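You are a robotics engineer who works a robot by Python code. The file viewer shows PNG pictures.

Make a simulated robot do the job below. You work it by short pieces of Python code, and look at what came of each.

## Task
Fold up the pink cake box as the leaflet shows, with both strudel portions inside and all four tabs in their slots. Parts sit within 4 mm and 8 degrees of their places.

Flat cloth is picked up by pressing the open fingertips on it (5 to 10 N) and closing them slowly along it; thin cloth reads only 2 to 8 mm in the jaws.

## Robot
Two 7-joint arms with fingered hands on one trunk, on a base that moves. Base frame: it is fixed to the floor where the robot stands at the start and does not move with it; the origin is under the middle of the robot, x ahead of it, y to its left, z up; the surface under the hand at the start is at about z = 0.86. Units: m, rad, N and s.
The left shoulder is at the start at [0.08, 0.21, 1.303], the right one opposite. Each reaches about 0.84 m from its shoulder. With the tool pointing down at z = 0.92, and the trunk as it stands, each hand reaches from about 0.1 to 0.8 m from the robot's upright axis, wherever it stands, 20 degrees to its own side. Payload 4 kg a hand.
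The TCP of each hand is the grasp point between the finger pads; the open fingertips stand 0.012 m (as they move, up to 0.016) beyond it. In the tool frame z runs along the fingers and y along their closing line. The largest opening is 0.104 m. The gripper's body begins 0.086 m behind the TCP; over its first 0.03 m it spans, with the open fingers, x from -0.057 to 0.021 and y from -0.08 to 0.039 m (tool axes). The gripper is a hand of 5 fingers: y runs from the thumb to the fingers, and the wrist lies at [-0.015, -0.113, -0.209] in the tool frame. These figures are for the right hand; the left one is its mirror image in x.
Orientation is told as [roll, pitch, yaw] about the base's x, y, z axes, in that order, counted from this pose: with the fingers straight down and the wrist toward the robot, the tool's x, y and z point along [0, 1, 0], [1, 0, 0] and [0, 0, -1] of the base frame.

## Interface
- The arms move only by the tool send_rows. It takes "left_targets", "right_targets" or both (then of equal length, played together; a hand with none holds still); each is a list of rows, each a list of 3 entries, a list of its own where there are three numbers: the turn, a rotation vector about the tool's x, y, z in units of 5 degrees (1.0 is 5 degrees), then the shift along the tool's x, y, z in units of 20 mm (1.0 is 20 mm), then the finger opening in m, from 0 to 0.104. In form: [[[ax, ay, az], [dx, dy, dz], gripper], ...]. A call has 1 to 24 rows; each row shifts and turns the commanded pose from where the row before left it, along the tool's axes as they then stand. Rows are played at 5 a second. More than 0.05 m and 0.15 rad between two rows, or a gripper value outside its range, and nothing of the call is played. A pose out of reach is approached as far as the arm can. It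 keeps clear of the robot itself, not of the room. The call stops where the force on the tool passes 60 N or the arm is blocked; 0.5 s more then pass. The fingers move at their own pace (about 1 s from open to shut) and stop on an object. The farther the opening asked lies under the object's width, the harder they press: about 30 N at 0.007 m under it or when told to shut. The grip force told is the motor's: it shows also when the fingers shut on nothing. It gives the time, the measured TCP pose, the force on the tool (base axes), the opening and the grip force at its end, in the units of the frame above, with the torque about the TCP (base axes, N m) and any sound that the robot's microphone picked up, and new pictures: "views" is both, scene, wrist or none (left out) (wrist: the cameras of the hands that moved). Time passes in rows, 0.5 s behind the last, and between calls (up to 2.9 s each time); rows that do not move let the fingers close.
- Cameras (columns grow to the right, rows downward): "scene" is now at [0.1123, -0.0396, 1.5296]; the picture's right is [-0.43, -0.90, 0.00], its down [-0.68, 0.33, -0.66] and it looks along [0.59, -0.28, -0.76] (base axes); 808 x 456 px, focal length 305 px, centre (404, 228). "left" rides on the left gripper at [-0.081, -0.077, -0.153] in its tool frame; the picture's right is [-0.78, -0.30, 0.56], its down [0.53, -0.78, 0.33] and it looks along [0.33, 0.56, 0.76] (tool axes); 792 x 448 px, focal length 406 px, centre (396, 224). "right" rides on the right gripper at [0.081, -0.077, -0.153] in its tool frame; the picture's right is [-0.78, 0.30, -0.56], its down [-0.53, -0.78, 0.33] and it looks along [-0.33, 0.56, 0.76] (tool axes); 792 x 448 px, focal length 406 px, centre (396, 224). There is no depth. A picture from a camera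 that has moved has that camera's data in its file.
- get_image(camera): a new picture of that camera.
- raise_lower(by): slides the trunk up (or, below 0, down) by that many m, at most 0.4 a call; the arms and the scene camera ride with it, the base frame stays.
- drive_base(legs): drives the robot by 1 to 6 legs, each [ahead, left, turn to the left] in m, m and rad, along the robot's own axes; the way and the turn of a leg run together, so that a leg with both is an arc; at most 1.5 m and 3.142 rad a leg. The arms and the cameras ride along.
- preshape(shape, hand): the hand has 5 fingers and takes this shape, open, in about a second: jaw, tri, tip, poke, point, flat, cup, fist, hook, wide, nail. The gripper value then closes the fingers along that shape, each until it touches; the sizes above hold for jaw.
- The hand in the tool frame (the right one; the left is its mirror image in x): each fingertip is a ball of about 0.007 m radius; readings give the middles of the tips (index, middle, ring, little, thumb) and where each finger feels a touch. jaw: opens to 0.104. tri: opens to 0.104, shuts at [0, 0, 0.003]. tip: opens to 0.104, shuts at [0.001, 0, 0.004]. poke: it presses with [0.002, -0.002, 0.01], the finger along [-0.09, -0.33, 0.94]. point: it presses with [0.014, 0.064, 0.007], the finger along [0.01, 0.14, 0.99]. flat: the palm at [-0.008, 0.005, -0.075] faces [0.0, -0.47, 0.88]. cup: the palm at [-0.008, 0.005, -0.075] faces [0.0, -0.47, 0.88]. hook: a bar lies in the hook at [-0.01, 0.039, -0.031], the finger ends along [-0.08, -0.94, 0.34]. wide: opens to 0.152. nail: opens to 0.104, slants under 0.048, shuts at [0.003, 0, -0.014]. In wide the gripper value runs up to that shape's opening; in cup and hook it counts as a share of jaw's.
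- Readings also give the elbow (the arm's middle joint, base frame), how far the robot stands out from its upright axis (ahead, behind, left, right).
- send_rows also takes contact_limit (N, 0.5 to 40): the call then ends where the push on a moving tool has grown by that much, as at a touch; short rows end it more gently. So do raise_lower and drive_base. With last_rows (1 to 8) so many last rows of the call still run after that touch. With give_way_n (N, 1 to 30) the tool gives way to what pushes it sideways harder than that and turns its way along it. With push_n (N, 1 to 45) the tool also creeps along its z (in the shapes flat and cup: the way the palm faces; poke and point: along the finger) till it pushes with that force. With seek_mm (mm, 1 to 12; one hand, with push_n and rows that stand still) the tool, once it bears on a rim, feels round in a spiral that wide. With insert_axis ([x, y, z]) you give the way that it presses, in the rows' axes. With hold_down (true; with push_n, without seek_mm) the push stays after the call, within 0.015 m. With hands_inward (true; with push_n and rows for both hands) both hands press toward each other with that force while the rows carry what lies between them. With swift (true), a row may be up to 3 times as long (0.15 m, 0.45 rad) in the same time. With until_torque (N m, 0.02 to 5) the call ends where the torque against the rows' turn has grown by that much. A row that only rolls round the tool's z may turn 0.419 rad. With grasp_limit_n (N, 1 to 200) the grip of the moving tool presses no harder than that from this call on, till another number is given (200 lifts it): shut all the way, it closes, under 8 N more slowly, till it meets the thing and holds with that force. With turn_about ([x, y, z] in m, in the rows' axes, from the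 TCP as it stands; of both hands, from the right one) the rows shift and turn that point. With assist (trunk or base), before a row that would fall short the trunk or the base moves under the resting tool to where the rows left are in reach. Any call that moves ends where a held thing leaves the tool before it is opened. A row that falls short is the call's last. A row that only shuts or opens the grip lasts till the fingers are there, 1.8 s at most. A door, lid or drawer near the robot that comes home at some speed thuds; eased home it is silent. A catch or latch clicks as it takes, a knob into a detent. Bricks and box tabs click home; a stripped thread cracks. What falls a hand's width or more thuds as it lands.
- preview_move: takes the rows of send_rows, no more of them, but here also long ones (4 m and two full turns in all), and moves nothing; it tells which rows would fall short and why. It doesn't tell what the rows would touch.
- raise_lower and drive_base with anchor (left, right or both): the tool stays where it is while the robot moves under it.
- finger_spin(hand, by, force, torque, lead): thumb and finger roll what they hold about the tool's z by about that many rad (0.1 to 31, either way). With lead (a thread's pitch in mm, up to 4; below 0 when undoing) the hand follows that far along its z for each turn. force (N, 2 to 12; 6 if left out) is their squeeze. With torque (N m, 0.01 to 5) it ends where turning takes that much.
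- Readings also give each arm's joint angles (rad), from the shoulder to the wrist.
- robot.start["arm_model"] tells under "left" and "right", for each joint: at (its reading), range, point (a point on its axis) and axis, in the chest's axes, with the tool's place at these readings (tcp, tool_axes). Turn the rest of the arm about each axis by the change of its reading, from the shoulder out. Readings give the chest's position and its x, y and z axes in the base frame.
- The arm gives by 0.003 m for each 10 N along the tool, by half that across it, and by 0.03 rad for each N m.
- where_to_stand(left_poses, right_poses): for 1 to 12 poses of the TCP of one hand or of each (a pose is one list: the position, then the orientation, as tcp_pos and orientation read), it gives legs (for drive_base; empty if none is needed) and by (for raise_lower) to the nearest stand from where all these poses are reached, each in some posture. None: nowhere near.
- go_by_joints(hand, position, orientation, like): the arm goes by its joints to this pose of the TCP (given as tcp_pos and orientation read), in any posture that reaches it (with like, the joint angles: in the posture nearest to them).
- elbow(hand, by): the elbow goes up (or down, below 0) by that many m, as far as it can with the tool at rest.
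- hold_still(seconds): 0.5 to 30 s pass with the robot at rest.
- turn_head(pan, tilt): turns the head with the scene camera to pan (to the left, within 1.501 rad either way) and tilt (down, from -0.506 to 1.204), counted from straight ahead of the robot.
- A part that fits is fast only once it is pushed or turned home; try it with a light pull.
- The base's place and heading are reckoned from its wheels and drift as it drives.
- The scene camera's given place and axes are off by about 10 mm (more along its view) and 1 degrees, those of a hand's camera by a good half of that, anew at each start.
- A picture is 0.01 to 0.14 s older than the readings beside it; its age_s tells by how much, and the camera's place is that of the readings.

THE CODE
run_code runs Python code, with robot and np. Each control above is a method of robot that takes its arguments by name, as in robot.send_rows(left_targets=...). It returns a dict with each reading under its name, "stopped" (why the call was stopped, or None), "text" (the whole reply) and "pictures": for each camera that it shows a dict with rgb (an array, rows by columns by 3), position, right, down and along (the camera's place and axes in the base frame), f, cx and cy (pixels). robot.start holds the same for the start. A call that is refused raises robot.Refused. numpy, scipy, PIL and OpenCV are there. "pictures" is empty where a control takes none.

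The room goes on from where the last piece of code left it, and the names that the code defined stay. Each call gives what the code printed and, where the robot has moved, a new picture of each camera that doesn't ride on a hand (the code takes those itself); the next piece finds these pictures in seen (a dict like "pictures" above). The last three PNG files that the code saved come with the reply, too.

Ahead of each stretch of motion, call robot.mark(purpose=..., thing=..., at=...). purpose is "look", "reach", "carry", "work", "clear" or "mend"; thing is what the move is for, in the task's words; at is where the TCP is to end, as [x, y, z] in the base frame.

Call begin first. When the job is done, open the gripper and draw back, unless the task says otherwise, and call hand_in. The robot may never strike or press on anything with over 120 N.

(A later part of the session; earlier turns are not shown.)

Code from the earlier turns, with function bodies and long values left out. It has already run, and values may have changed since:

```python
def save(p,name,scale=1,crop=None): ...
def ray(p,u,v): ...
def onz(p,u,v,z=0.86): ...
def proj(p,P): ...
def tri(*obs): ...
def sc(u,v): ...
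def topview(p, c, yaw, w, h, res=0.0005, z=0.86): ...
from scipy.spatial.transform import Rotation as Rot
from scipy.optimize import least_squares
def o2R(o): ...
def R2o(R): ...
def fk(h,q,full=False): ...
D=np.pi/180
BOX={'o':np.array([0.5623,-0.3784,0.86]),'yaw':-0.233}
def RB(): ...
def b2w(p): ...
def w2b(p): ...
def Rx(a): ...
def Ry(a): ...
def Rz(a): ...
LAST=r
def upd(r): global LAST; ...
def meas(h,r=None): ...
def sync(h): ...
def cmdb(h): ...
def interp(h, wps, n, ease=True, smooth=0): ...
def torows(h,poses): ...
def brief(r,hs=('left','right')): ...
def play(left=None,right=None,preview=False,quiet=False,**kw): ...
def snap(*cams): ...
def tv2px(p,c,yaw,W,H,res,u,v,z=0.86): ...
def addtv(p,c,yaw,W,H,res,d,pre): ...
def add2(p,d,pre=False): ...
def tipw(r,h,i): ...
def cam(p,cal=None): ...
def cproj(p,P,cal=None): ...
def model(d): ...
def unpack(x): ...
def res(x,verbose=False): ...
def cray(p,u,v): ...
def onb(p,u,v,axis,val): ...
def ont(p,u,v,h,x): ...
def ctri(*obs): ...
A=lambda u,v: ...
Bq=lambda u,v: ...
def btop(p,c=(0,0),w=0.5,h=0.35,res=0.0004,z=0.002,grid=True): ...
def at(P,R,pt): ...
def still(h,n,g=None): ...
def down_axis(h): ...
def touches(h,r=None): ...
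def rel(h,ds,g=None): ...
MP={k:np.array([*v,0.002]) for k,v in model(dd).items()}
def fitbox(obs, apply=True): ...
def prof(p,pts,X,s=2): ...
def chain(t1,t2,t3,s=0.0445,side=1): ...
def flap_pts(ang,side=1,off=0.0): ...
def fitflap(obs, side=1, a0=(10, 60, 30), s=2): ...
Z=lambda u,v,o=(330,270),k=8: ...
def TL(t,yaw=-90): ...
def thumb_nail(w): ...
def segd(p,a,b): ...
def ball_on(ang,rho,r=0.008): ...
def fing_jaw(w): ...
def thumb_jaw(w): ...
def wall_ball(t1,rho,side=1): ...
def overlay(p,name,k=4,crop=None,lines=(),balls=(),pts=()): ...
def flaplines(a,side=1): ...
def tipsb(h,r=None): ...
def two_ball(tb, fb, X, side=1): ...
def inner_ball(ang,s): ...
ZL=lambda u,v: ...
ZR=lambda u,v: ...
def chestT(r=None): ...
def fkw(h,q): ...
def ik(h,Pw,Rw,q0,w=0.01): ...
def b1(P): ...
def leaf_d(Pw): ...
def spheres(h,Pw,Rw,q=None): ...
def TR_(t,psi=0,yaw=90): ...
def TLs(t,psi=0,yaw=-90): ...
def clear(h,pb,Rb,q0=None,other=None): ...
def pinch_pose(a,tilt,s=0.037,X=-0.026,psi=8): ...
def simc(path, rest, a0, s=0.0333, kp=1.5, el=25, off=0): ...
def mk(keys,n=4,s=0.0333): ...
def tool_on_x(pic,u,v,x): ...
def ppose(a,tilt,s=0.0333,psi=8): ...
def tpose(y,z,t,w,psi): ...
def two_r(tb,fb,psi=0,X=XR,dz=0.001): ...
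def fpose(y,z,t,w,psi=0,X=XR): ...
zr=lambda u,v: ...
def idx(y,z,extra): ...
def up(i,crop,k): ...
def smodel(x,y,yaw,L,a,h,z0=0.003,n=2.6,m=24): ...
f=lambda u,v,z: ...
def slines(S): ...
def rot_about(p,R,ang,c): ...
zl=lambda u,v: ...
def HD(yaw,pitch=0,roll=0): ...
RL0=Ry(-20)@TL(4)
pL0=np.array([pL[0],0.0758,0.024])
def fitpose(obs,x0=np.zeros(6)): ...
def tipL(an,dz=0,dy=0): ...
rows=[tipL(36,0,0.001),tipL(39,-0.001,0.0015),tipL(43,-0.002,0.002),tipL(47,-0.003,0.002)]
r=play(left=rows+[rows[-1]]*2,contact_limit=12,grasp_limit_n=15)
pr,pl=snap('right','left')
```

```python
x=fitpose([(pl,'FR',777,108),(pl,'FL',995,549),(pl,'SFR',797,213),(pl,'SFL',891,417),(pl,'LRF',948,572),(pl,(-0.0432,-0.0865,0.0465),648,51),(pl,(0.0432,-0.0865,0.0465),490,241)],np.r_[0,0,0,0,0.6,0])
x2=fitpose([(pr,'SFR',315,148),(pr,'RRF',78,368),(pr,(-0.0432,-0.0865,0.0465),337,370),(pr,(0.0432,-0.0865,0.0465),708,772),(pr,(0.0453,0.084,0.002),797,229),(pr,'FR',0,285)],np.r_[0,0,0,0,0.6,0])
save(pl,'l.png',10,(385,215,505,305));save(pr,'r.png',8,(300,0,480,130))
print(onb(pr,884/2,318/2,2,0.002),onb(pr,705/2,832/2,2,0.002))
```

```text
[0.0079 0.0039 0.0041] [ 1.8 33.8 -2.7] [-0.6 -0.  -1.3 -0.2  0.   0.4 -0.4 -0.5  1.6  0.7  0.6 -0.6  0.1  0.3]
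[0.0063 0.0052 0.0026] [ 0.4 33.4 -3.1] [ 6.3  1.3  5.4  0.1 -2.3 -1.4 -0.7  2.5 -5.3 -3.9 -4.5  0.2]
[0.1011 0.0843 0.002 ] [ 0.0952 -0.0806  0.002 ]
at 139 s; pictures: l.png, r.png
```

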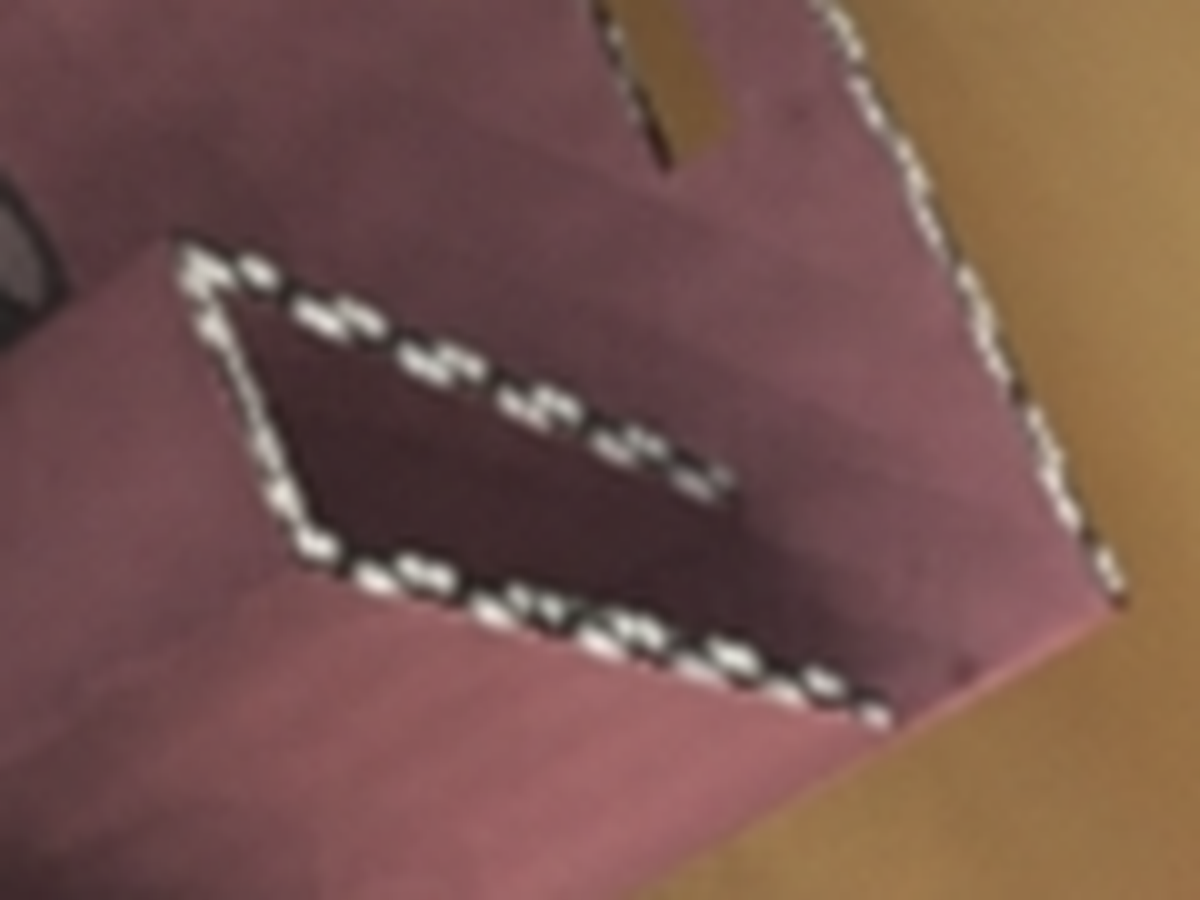

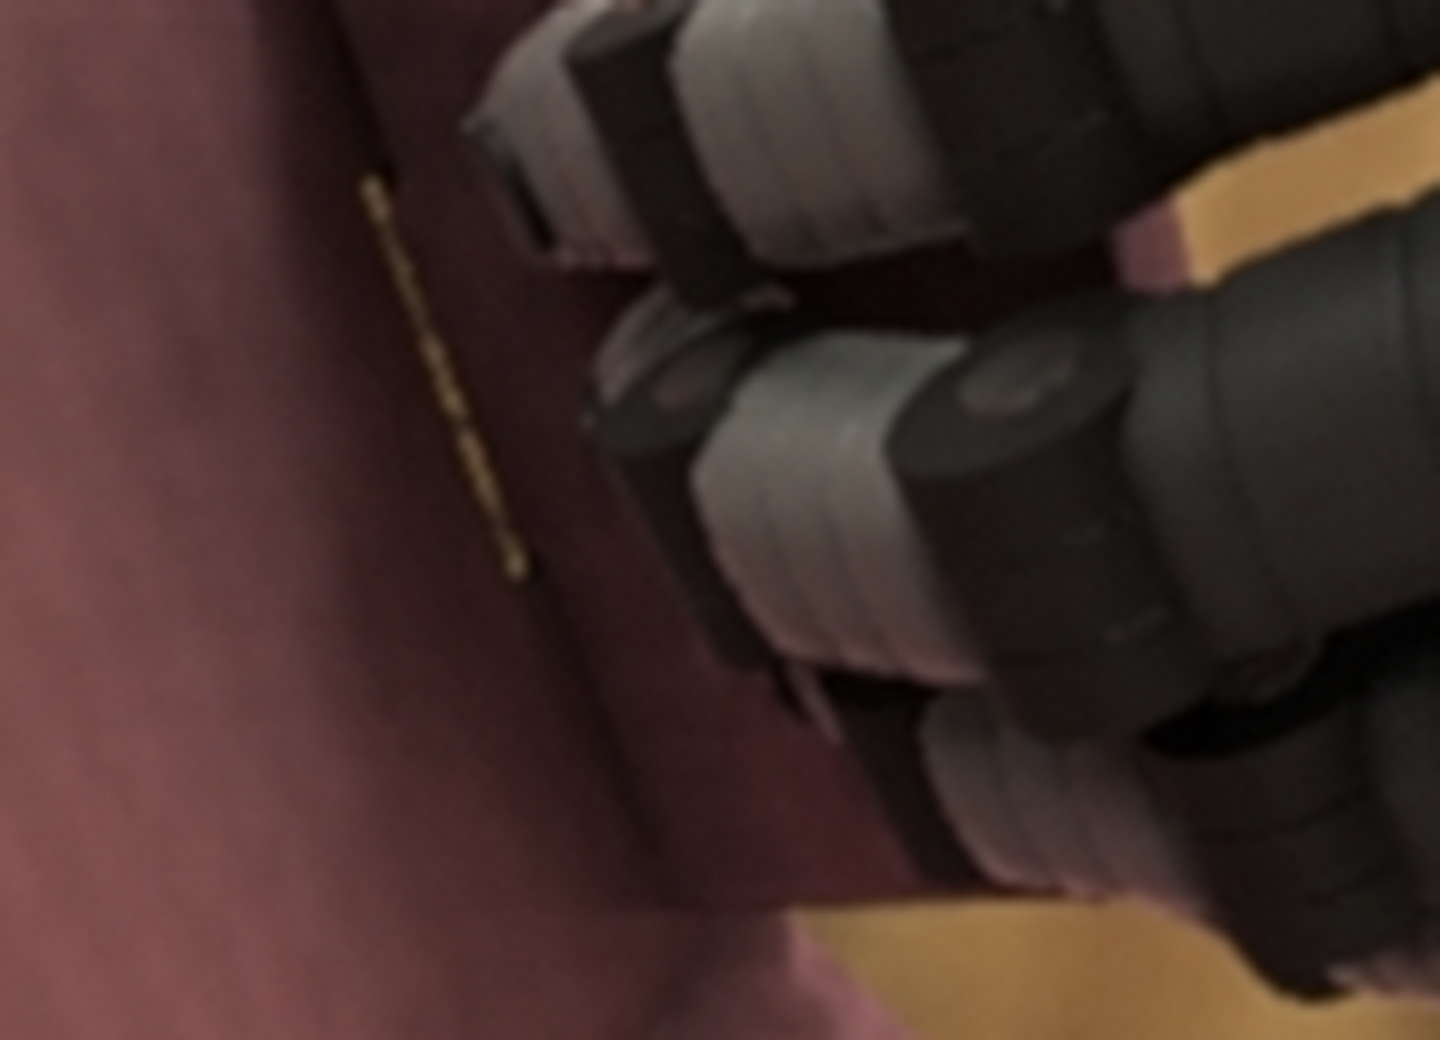

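```python
r=play(right=still('right',3),push_n=22,hold_down=True,quiet=True)
p,R=cmdb('left');print(p,meas('left')[0])
rows=[(p+np.array([0.0035*k,0.0003*k,0.0003*k]),Ry(-1.0*k)@R,0.008) for k in (1,2,3)]
print(clear('left',rows[-1][0],rows[-1][1]))
r=play(left=rows+[rows[-1]],contact_limit=10,grasp_limit_n=8)
print(RB().T@np.array(r['left_torque']));print(touches('left'))
pr,pl=snap('right','left');save(pr,'r.png',2);save(pl,'l.png',2)
```

```text
[0.0226 0.0778 0.0561] [0.021  0.0786 0.0563]
(array([ 0.01,  1.17,  0.01,  0.14,  0.48, -1.81, -1.67]), np.float64(0.0), 'hands', np.float64(0.009), 'leaf', np.float64(0.289))
t 141.7 stopped: None
left tcp [0.0312 0.0804 0.0561] rpy [-24.4653   3.8961 -91.8175] F [-2.5083  5.0079 -1.4   ] w 0.0102 gf 8.0
   index [0.025  0.0726 0.0566] thumb [0.0299 0.0967 0.0548] q [0.016, 1.145, 0.009, 0.19, 0.478, -1.838, -1.656]
right tcp [ 0.0934 -0.0431  0.0162] rpy [-0.573  -2.1199 89.6955] F [ 0.9231 -3.5494 22.7   ] w 0.0087 gf 0.1
   index [ 0.0875 -0.0315  0.0129] thumb [ 0.0936 -0.0563  0.0131] q [-0.117, 0.693, -0.199, 0.897, 0.747, -1.272, -1.189]
  > left_touch: [[-0.0055, 0.0014, 0.002], [0.0117, 0.003, 0.0022], -, [0.043, 0.0087, -0.0129], [-0.001, -0.0105, 0.0026]]
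  > right_still pressing with: 22
  > right_touch: [-, -, -, -, [0.0023, -0.0167, 0.0122]]
  > left joints allow a turn about the tool's z of: [0.0, -3.491]
[ 0.0498  0.0349 -0.13  ]
([[-0.0055, 0.0014, 0.002], [0.0117, 0.003, 0.0022], None, [0.043, 0.0087, -0.0129], [-0.001, -0.0105, 0.0026]], [array([0.0253, 0.0792, 0.0565]), array([0.0409, 0.0776, 0.0491]), None, array([0.0754, 0.0707, 0.0495]), array([0.0295, 0.0911, 0.0549])])
at 142 s; pictures: scene, r.png, l.png
```

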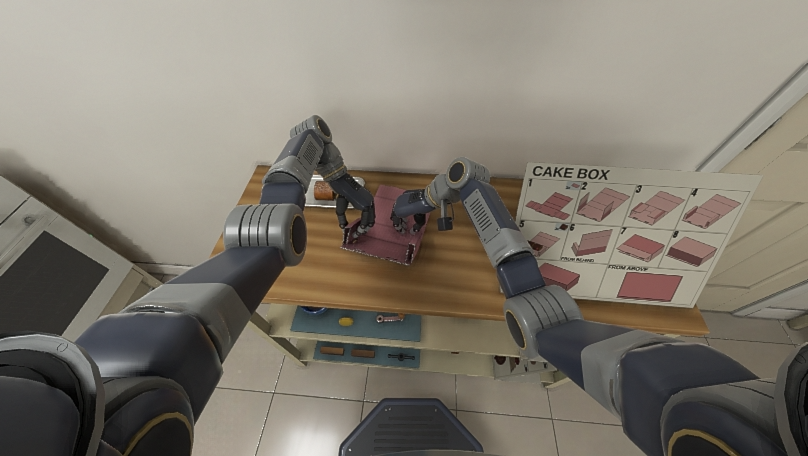

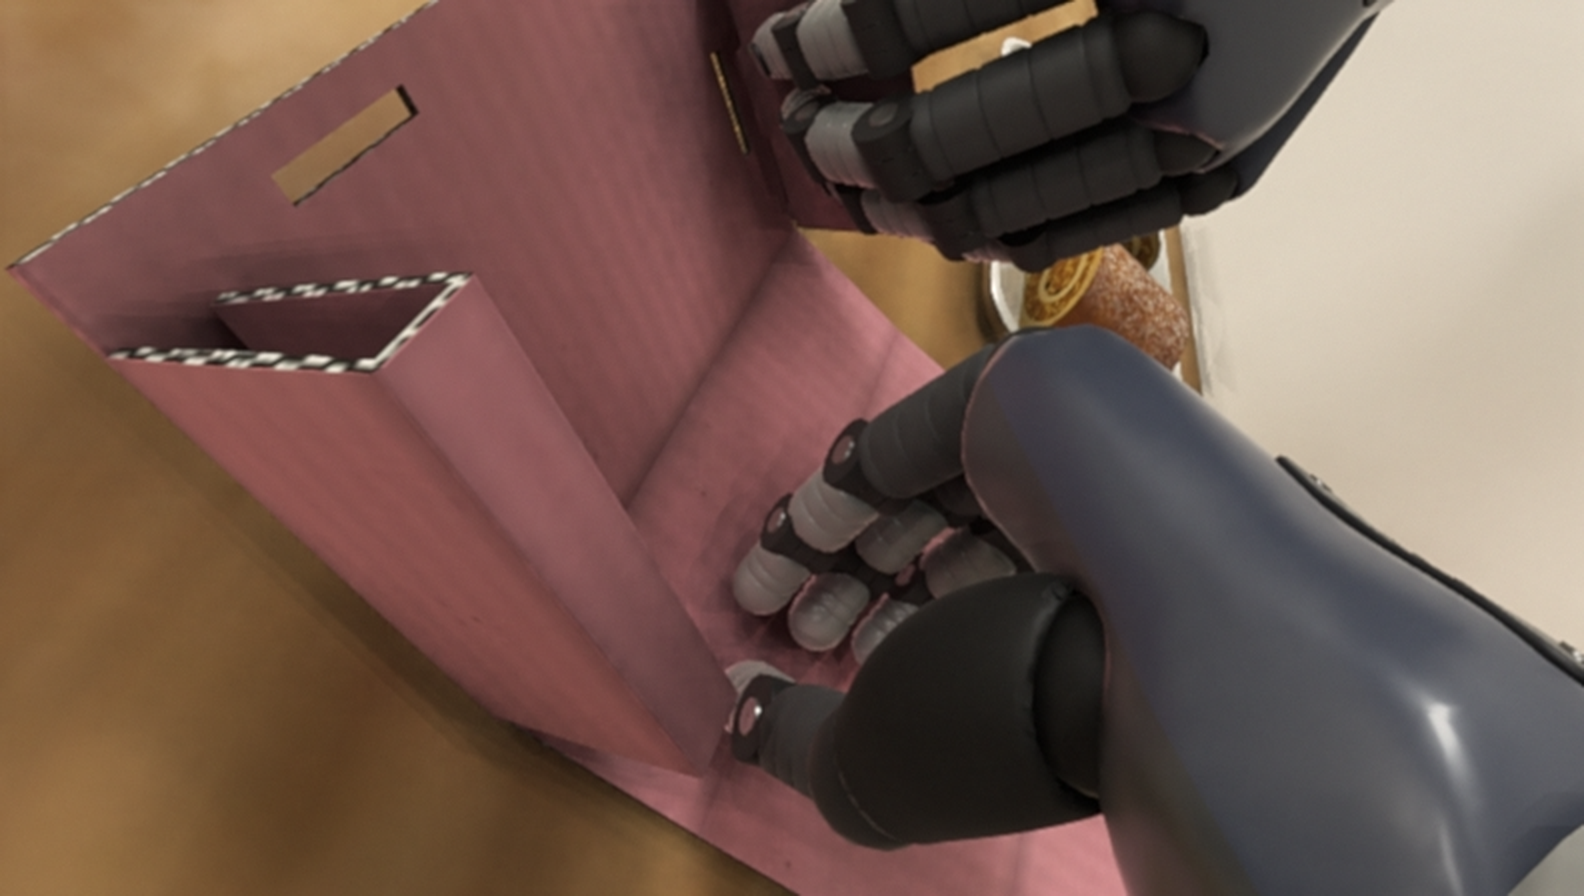

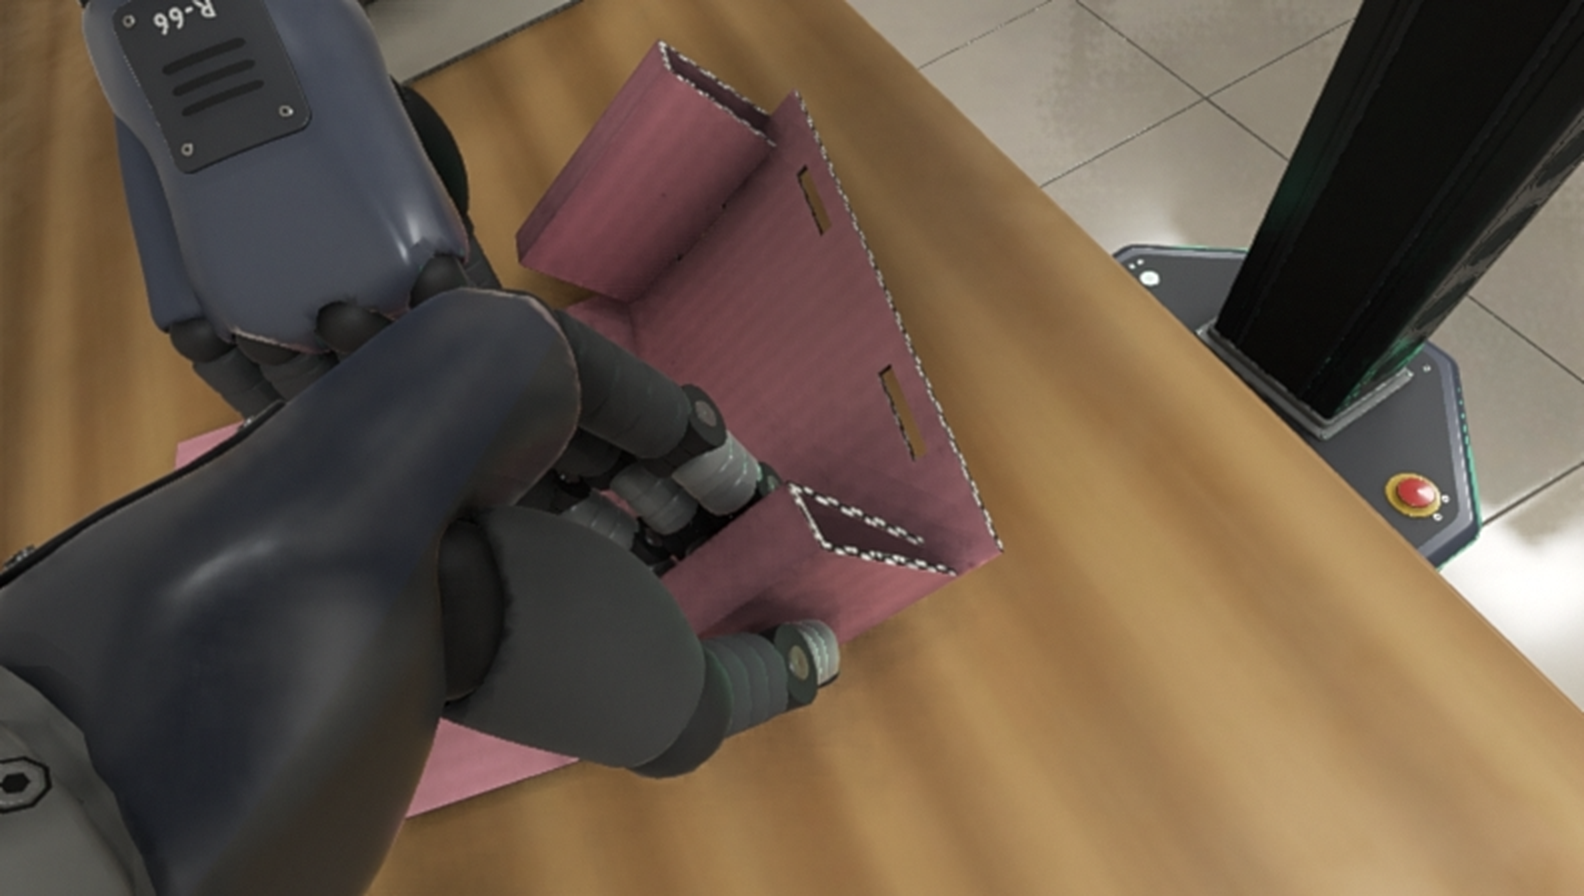

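```python
x=fitpose([(pl,'FR',797,90),(pl,'FL',1003,551),(pl,'SFR',814,201),(pl,'SFL',903,413),(pl,'LRF',957,573),(pl,(-0.0432,-0.0865,0.0465),662,41),(pl,(0.0432,-0.0865,0.0465),517,236)],np.r_[0,0,0,0,0.6,0])
save(pl,'l.png',10,(385,215,505,305));save(pr,'r.png',8,(320,0,500,130))
print(onb(pr,898/2,329/2,2,0.002),onb(pr,698/2,832/2,2,0.002))
```

```text
[0.0095 0.0058 0.0024] [ 2.  35.7 -4.4] [-0.9  0.5 -1.3 -0.2  0.4  0.3 -0.1 -0.5  1.4  0.7  0.2 -0.7  0.4 -0. ]
[0.1079 0.0842 0.002 ] [ 0.0942 -0.0809  0.002 ]
at 142 s; pictures: l.png, r.png
```

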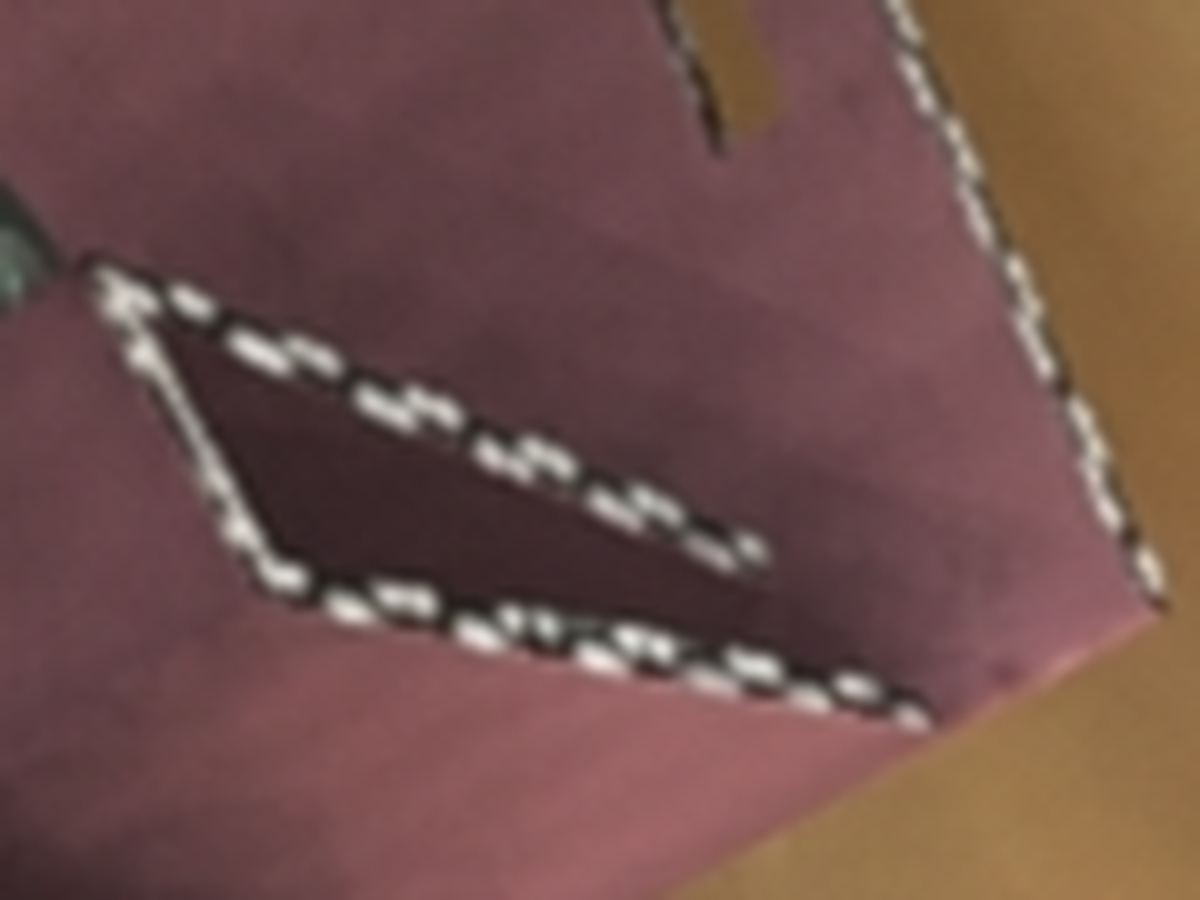

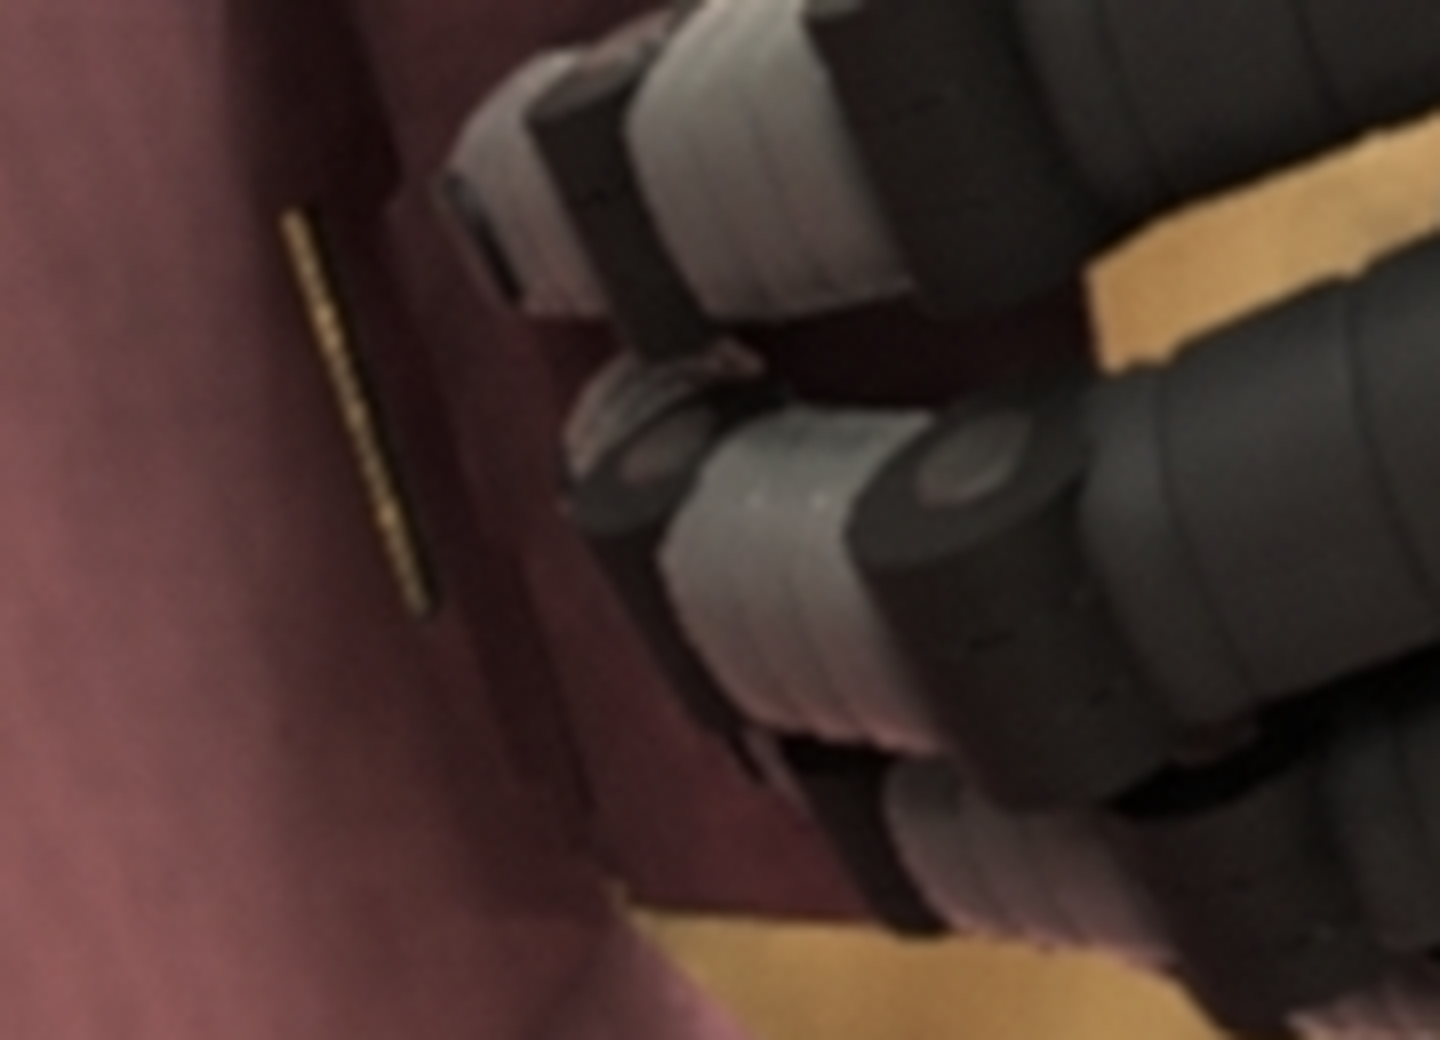

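```python
c=np.array([0.0453,0,0]);dyaw=-4.4
newo=b2w(c+np.array([0.0095,0.0058,0])-Rz(dyaw)@c);BOX['o'][:2]=newo[:2];BOX['yaw']+=dyaw*D
p,R=cmdb('left');print(p,R2o(R)/D)
rowsL=[]
for k,an in enumerate((3,8,14,20,25,29,32,34,35,35,35,35)):
    q,Q=rot_about(p,R,-an,(0.0453,0.003));rowsL.append((q+[0,0,-0.001*min(1,k/4)],Q,0.008))
print(rowsL[-1][0],R2o(rowsL[-1][1])/D)
pR,RR=cmdb('right');print(pR)
dz=0.006
wR=[(pR+[0,0.002,0.045+dz],RR,0.016),(np.array([0.05,-0.062,0.078+dz]),TR_(0,0),0.032),(np.array([0.008,-0.077,0.074+dz]),TR_(4,0),0.034)]
rowsR=still('right',3)+interp('right',wR,9,smooth=1)
q=np.array(LAST['right_joint angles']);ql=np.array(LAST['left_joint angles'])
for a_,b_ in zip(rowsR,rowsL):
    ql=ik('left',b2w(b_[0]),RB()@b_[1],ql)[0]
    c_=clear('right',a_[0],a_[1],q,other=spheres('left',b2w(b_[0]),RB()@b_[1],ql));q=c_[0];print(a_[0],c_[1:])
```

```text
[0.018 0.071 0.057] [-24.052    3.6537 -87.2292]
[-0.008   0.071   0.0306] [ 10.9132   1.4056 -85.636 ]
[ 0.088  -0.0461  0.0163]
[ 0.088  -0.0461  0.0163] (np.float64(0.0), 'hands', np.float64(0.01), 'leaf', np.float64(0.043))
[ 0.088  -0.0461  0.0163] (np.float64(0.0), 'hands', np.float64(0.013), 'leaf', np.float64(0.043))
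[ 0.088  -0.0461  0.0163] (np.float64(0.0), 'hands', np.float64(0.018), 'leaf', np.float64(0.043))
[ 0.088  -0.0457  0.0282] (np.float64(0.0), 'hands', np.float64(0.019), 'leaf', np.float64(0.044))
[ 0.088  -0.0451  0.0423] (np.float64(0.0), 'hands', np.float64(0.023), 'leaf', np.float64(0.046))
[ 0.0859 -0.0455  0.0574] (np.float64(0.0), 'hands', np.float64(0.03), 'leaf', np.float64(0.047))
[ 0.0777 -0.049   0.0696] (np.float64(0.0), 'hands', np.float64(0.035), 'leaf', np.float64(0.051))
[ 0.0636 -0.0555  0.0777] (np.float64(0.0), 'hands', np.float64(0.038), 'leaf', np.float64(0.059))
[ 0.0477 -0.0624  0.082 ] (np.float64(0.0), 'hands', np.float64(0.039), 'leaf', np.float64(0.068))
[ 0.0324 -0.0683  0.0823] (np.float64(0.0), 'hands', np.float64(0.04), 'leaf', np.float64(0.079))
[ 0.0192 -0.073   0.0811] (np.float64(0.0), 'hands', np.float64(0.042), 'leaf', np.float64(0.088))
[ 0.008 -0.077  0.08 ] (np.float64(0.0), 'hands', np.float64(0.038), 'leaf', np.float64(0.096))
at 142 s; pictures: none, as the robot has not moved
```

```python
robot.mark(purpose='mend',thing='left side tab of the cake box',at=b2w(rowsL[-1][0]).tolist())
r=play(left=rowsL,right=rowsR)
print(touches('left'))
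pr,pl=snap('right','left');save(pr,'r.png',2);save(pl,'l.png',2)
```

```text
t 144.8 stopped: None
left tcp [-0.0066  0.0716  0.0297] rpy [ 10.8289   1.547  -85.7559] F [ 0.2865 -0.2965  0.3   ] w 0.0098 gf 6.4
   index [-0.0111  0.0608  0.0242] thumb [-0.0073  0.0859  0.0281] q [0.063, 0.497, 0.089, 1.258, 0.613, -1.775, -1.859]
right tcp [ 0.0053 -0.0779  0.0667] rpy [ 0.6875  3.9534 90.2567] F [0.1732 0.0999 0.5   ] w 0.032 gf 0.1
   index [-0.0013 -0.0548  0.0611] thumb [ 0.0051 -0.1033  0.0652] q [-0.11, 0.475, -0.258, 1.45, 0.576, -1.541, -0.843]
  > left_touch: [[-0.0063, 0.0044, 0.0044], -, -, -, [-0.0005, -0.0065, 0.0021]]
  > left joints allow a turn about the tool's z of: [1.92, -5.061]
  > right joints allow a turn about the tool's z of: [3.84, -2.269]
([[-0.0063, 0.0044, 0.0044], None, None, None, [-0.0005, -0.0065, 0.0021]], [array([-0.0116,  0.067 ,  0.0241]), None, None, None, array([-0.0072,  0.0782,  0.0277])])
at 145 s; pictures: scene, r.png, l.png
```

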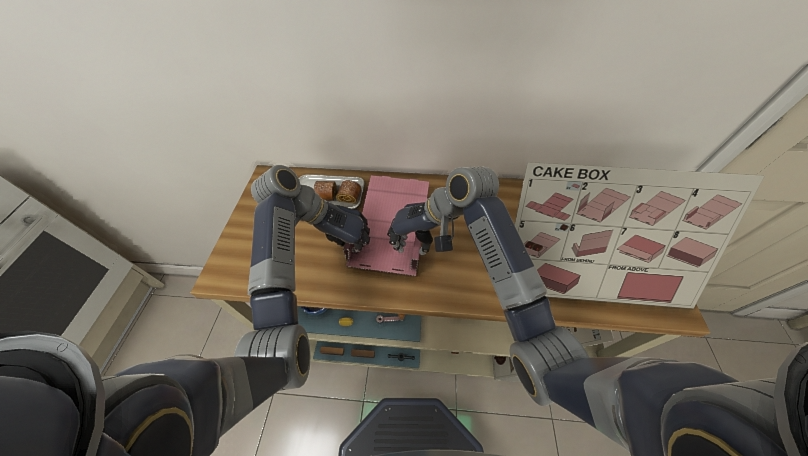

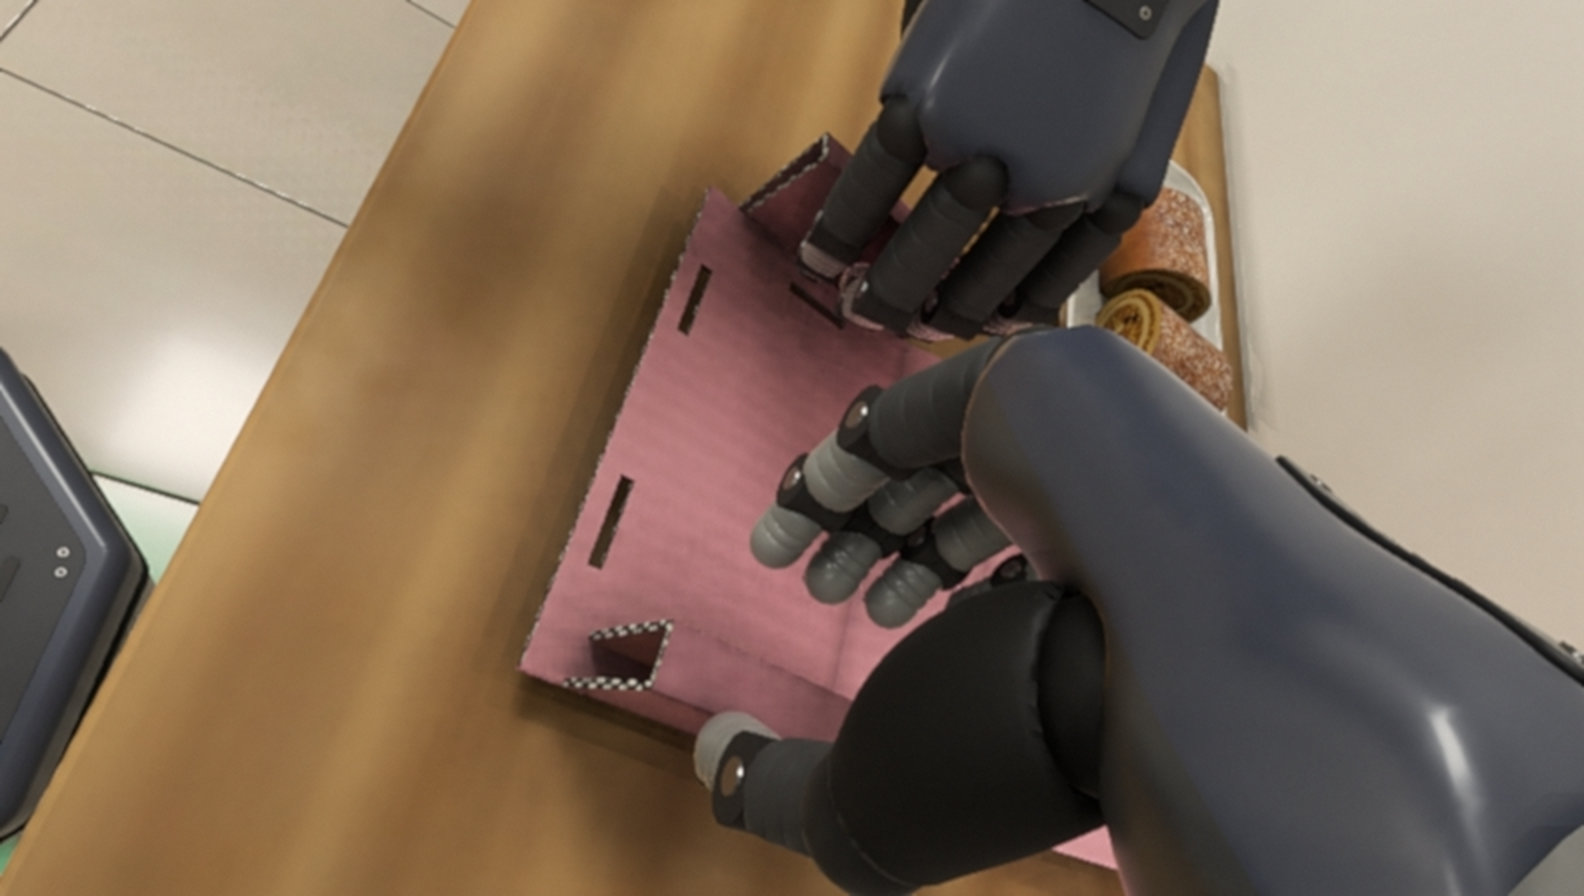

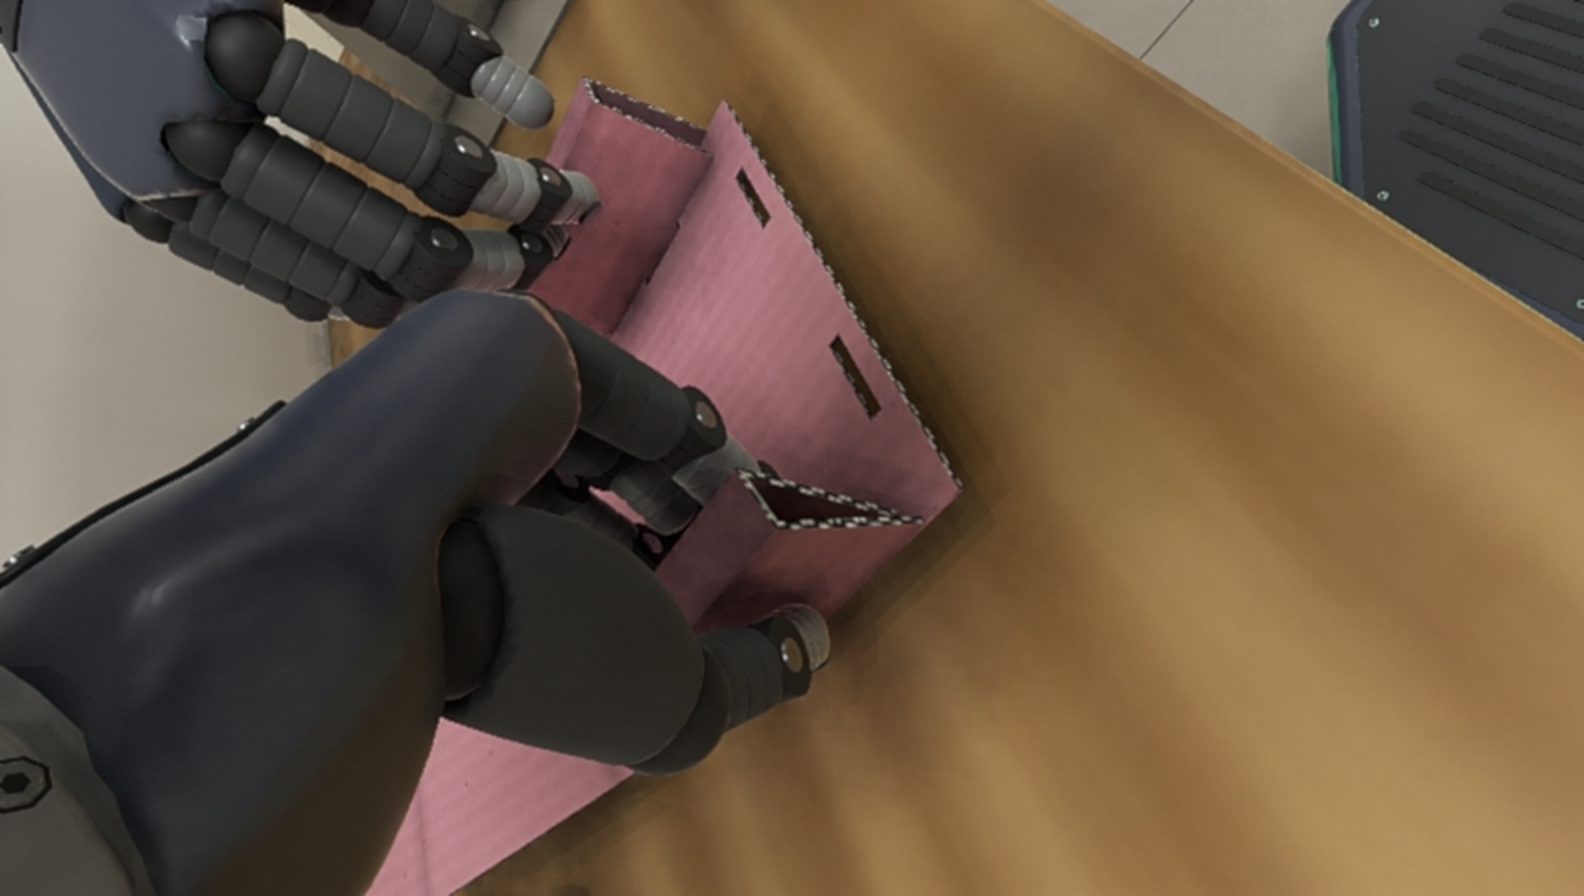

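```python
x=fitpose([(pl,'FR',724,100),(pl,'FL',962,487),(pl,'SFR',753,197),(pl,'SFL',856,377),(pl,'LRF',923,521),(pl,(-0.0432,-0.0865,0.0465),585,78)],np.zeros(6))
x2=fitpose([(pr,'FR',520,667),(pr,'FL',709,186),(pr,'SFR',611,522),(pr,'SFL',695,300),(pr,'SL',818,305),(pr,'RRF',566,684),(pr,(-0.0432,-0.0865,0.0465),652,688)],np.zeros(6))
ps=snap('scene');save(ps,'s.png',9,(320,160,470,290))
```

```text
[ 0.0093 -0.0002  0.0003] [0.3 9.1 7.7] [ 0.   0.3 -1.5  0.5  0.4  0.5 -0.4 -0.7  1.8 -0.1 -0.2 -0.5]
[ 0.0074 -0.0026  0.0017] [-1.5  7.1  7.5] [ 1.   0.8  0.3 -0.1  1.  -0.7 -0.4 -0.4 -0.4  0.5 -1.1 -0.  -0.4 -0.1]
at 145 s; pictures: s.png
```

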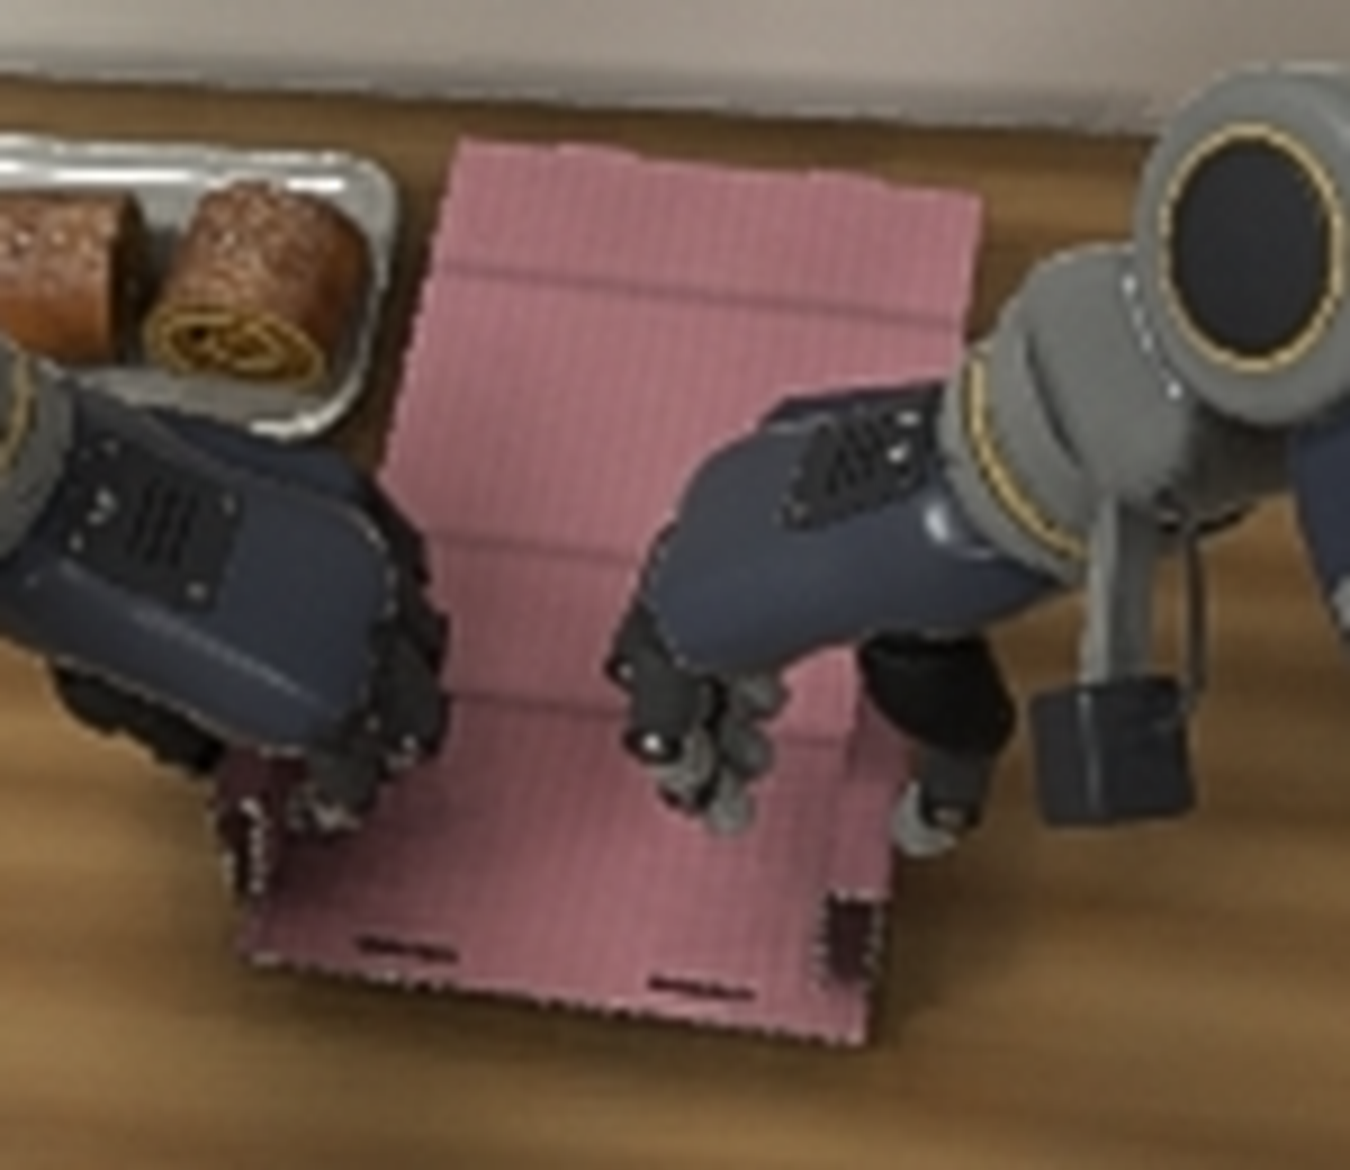

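```python
def movebox(dx,dy,dyaw,c=(0.0453,0)):
    c=np.array([c[0],c[1],0]);newo=b2w(c+np.array([dx,dy,0])-Rz(dyaw)@c);BOX['o'][:2]=newo[:2];BOX['yaw']+=dyaw*D
TRAYF={'o':np.array([0.5015,-0.2979,0.86]),'yaw':-0.45085195485214824}  # frame in which SA,SB were measured
def t2b(P): return w2b(TRAYF['o']+Rot.from_euler('z',TRAYF['yaw']).as_matrix()@np.array(P,float))
movebox(0.0085,-0.001,7.6)
print([t2b(P).round(3) for P in ([0.1351,0.1232,0],[0.2356,0.1158,0],[0.184,0.149,0])])
p,R=cmdb('left');print(p,R2o(R)/D)
rows=[]
for f in (0.25,0.5,0.75,1):
    q,Q=rot_about(p,R,-8*f**2,(0.0453,0.001));rows.append((q+[-0.008*f,0,0],Rz(-7*f)@Q,0.008))
rows.append((rows[-1][0],rows[-1][1],0.008))
pe,Re=rows[-1][:2]
r=play(left=rows,contact_limit=6)
pr,pl=snap('right','left');save(pr,'r.png',2);save(pl,'l.png',2)
```

```text
[array([0.125, 0.116, 0.   ]), array([0.225, 0.102, 0.   ]), array([0.175, 0.139, 0.   ])]
[-0.0064  0.0796  0.0306] [ 10.9132   1.4056 -93.236 ]
t 146.5 stopped: None
left tcp [-0.0168  0.0796  0.0246] rpy [ 18.7357   1.8335 -99.8303] F [-0.0979  0.5004  0.8   ] w 0.0064 gf 0.9
   index [-0.0231  0.0701  0.0184] thumb [-0.0139  0.0911  0.0226] q [0.093, 0.41, 0.086, 1.342, 0.661, -1.758, -2.049]
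right tcp [-0.0128 -0.0697  0.0666] rpy [ 0.573   3.9534 82.7713] F [ 0.7452 -0.2339 -1.3   ] w 0.032 gf 0.0
   index [-0.0164 -0.0459  0.061 ] thumb [-0.0163 -0.0948  0.0651] q [-0.11, 0.476, -0.257, 1.449, 0.576, -1.541, -0.843]
  > left_touch: [[-0.0065, 0.0039, 0.003], -, -, -, [0.0007, -0.0057, 0.0023]]
  > left joints allow a turn about the tool's z of: [2.793, -5.76]
at 147 s; pictures: scene, r.png, l.png
```

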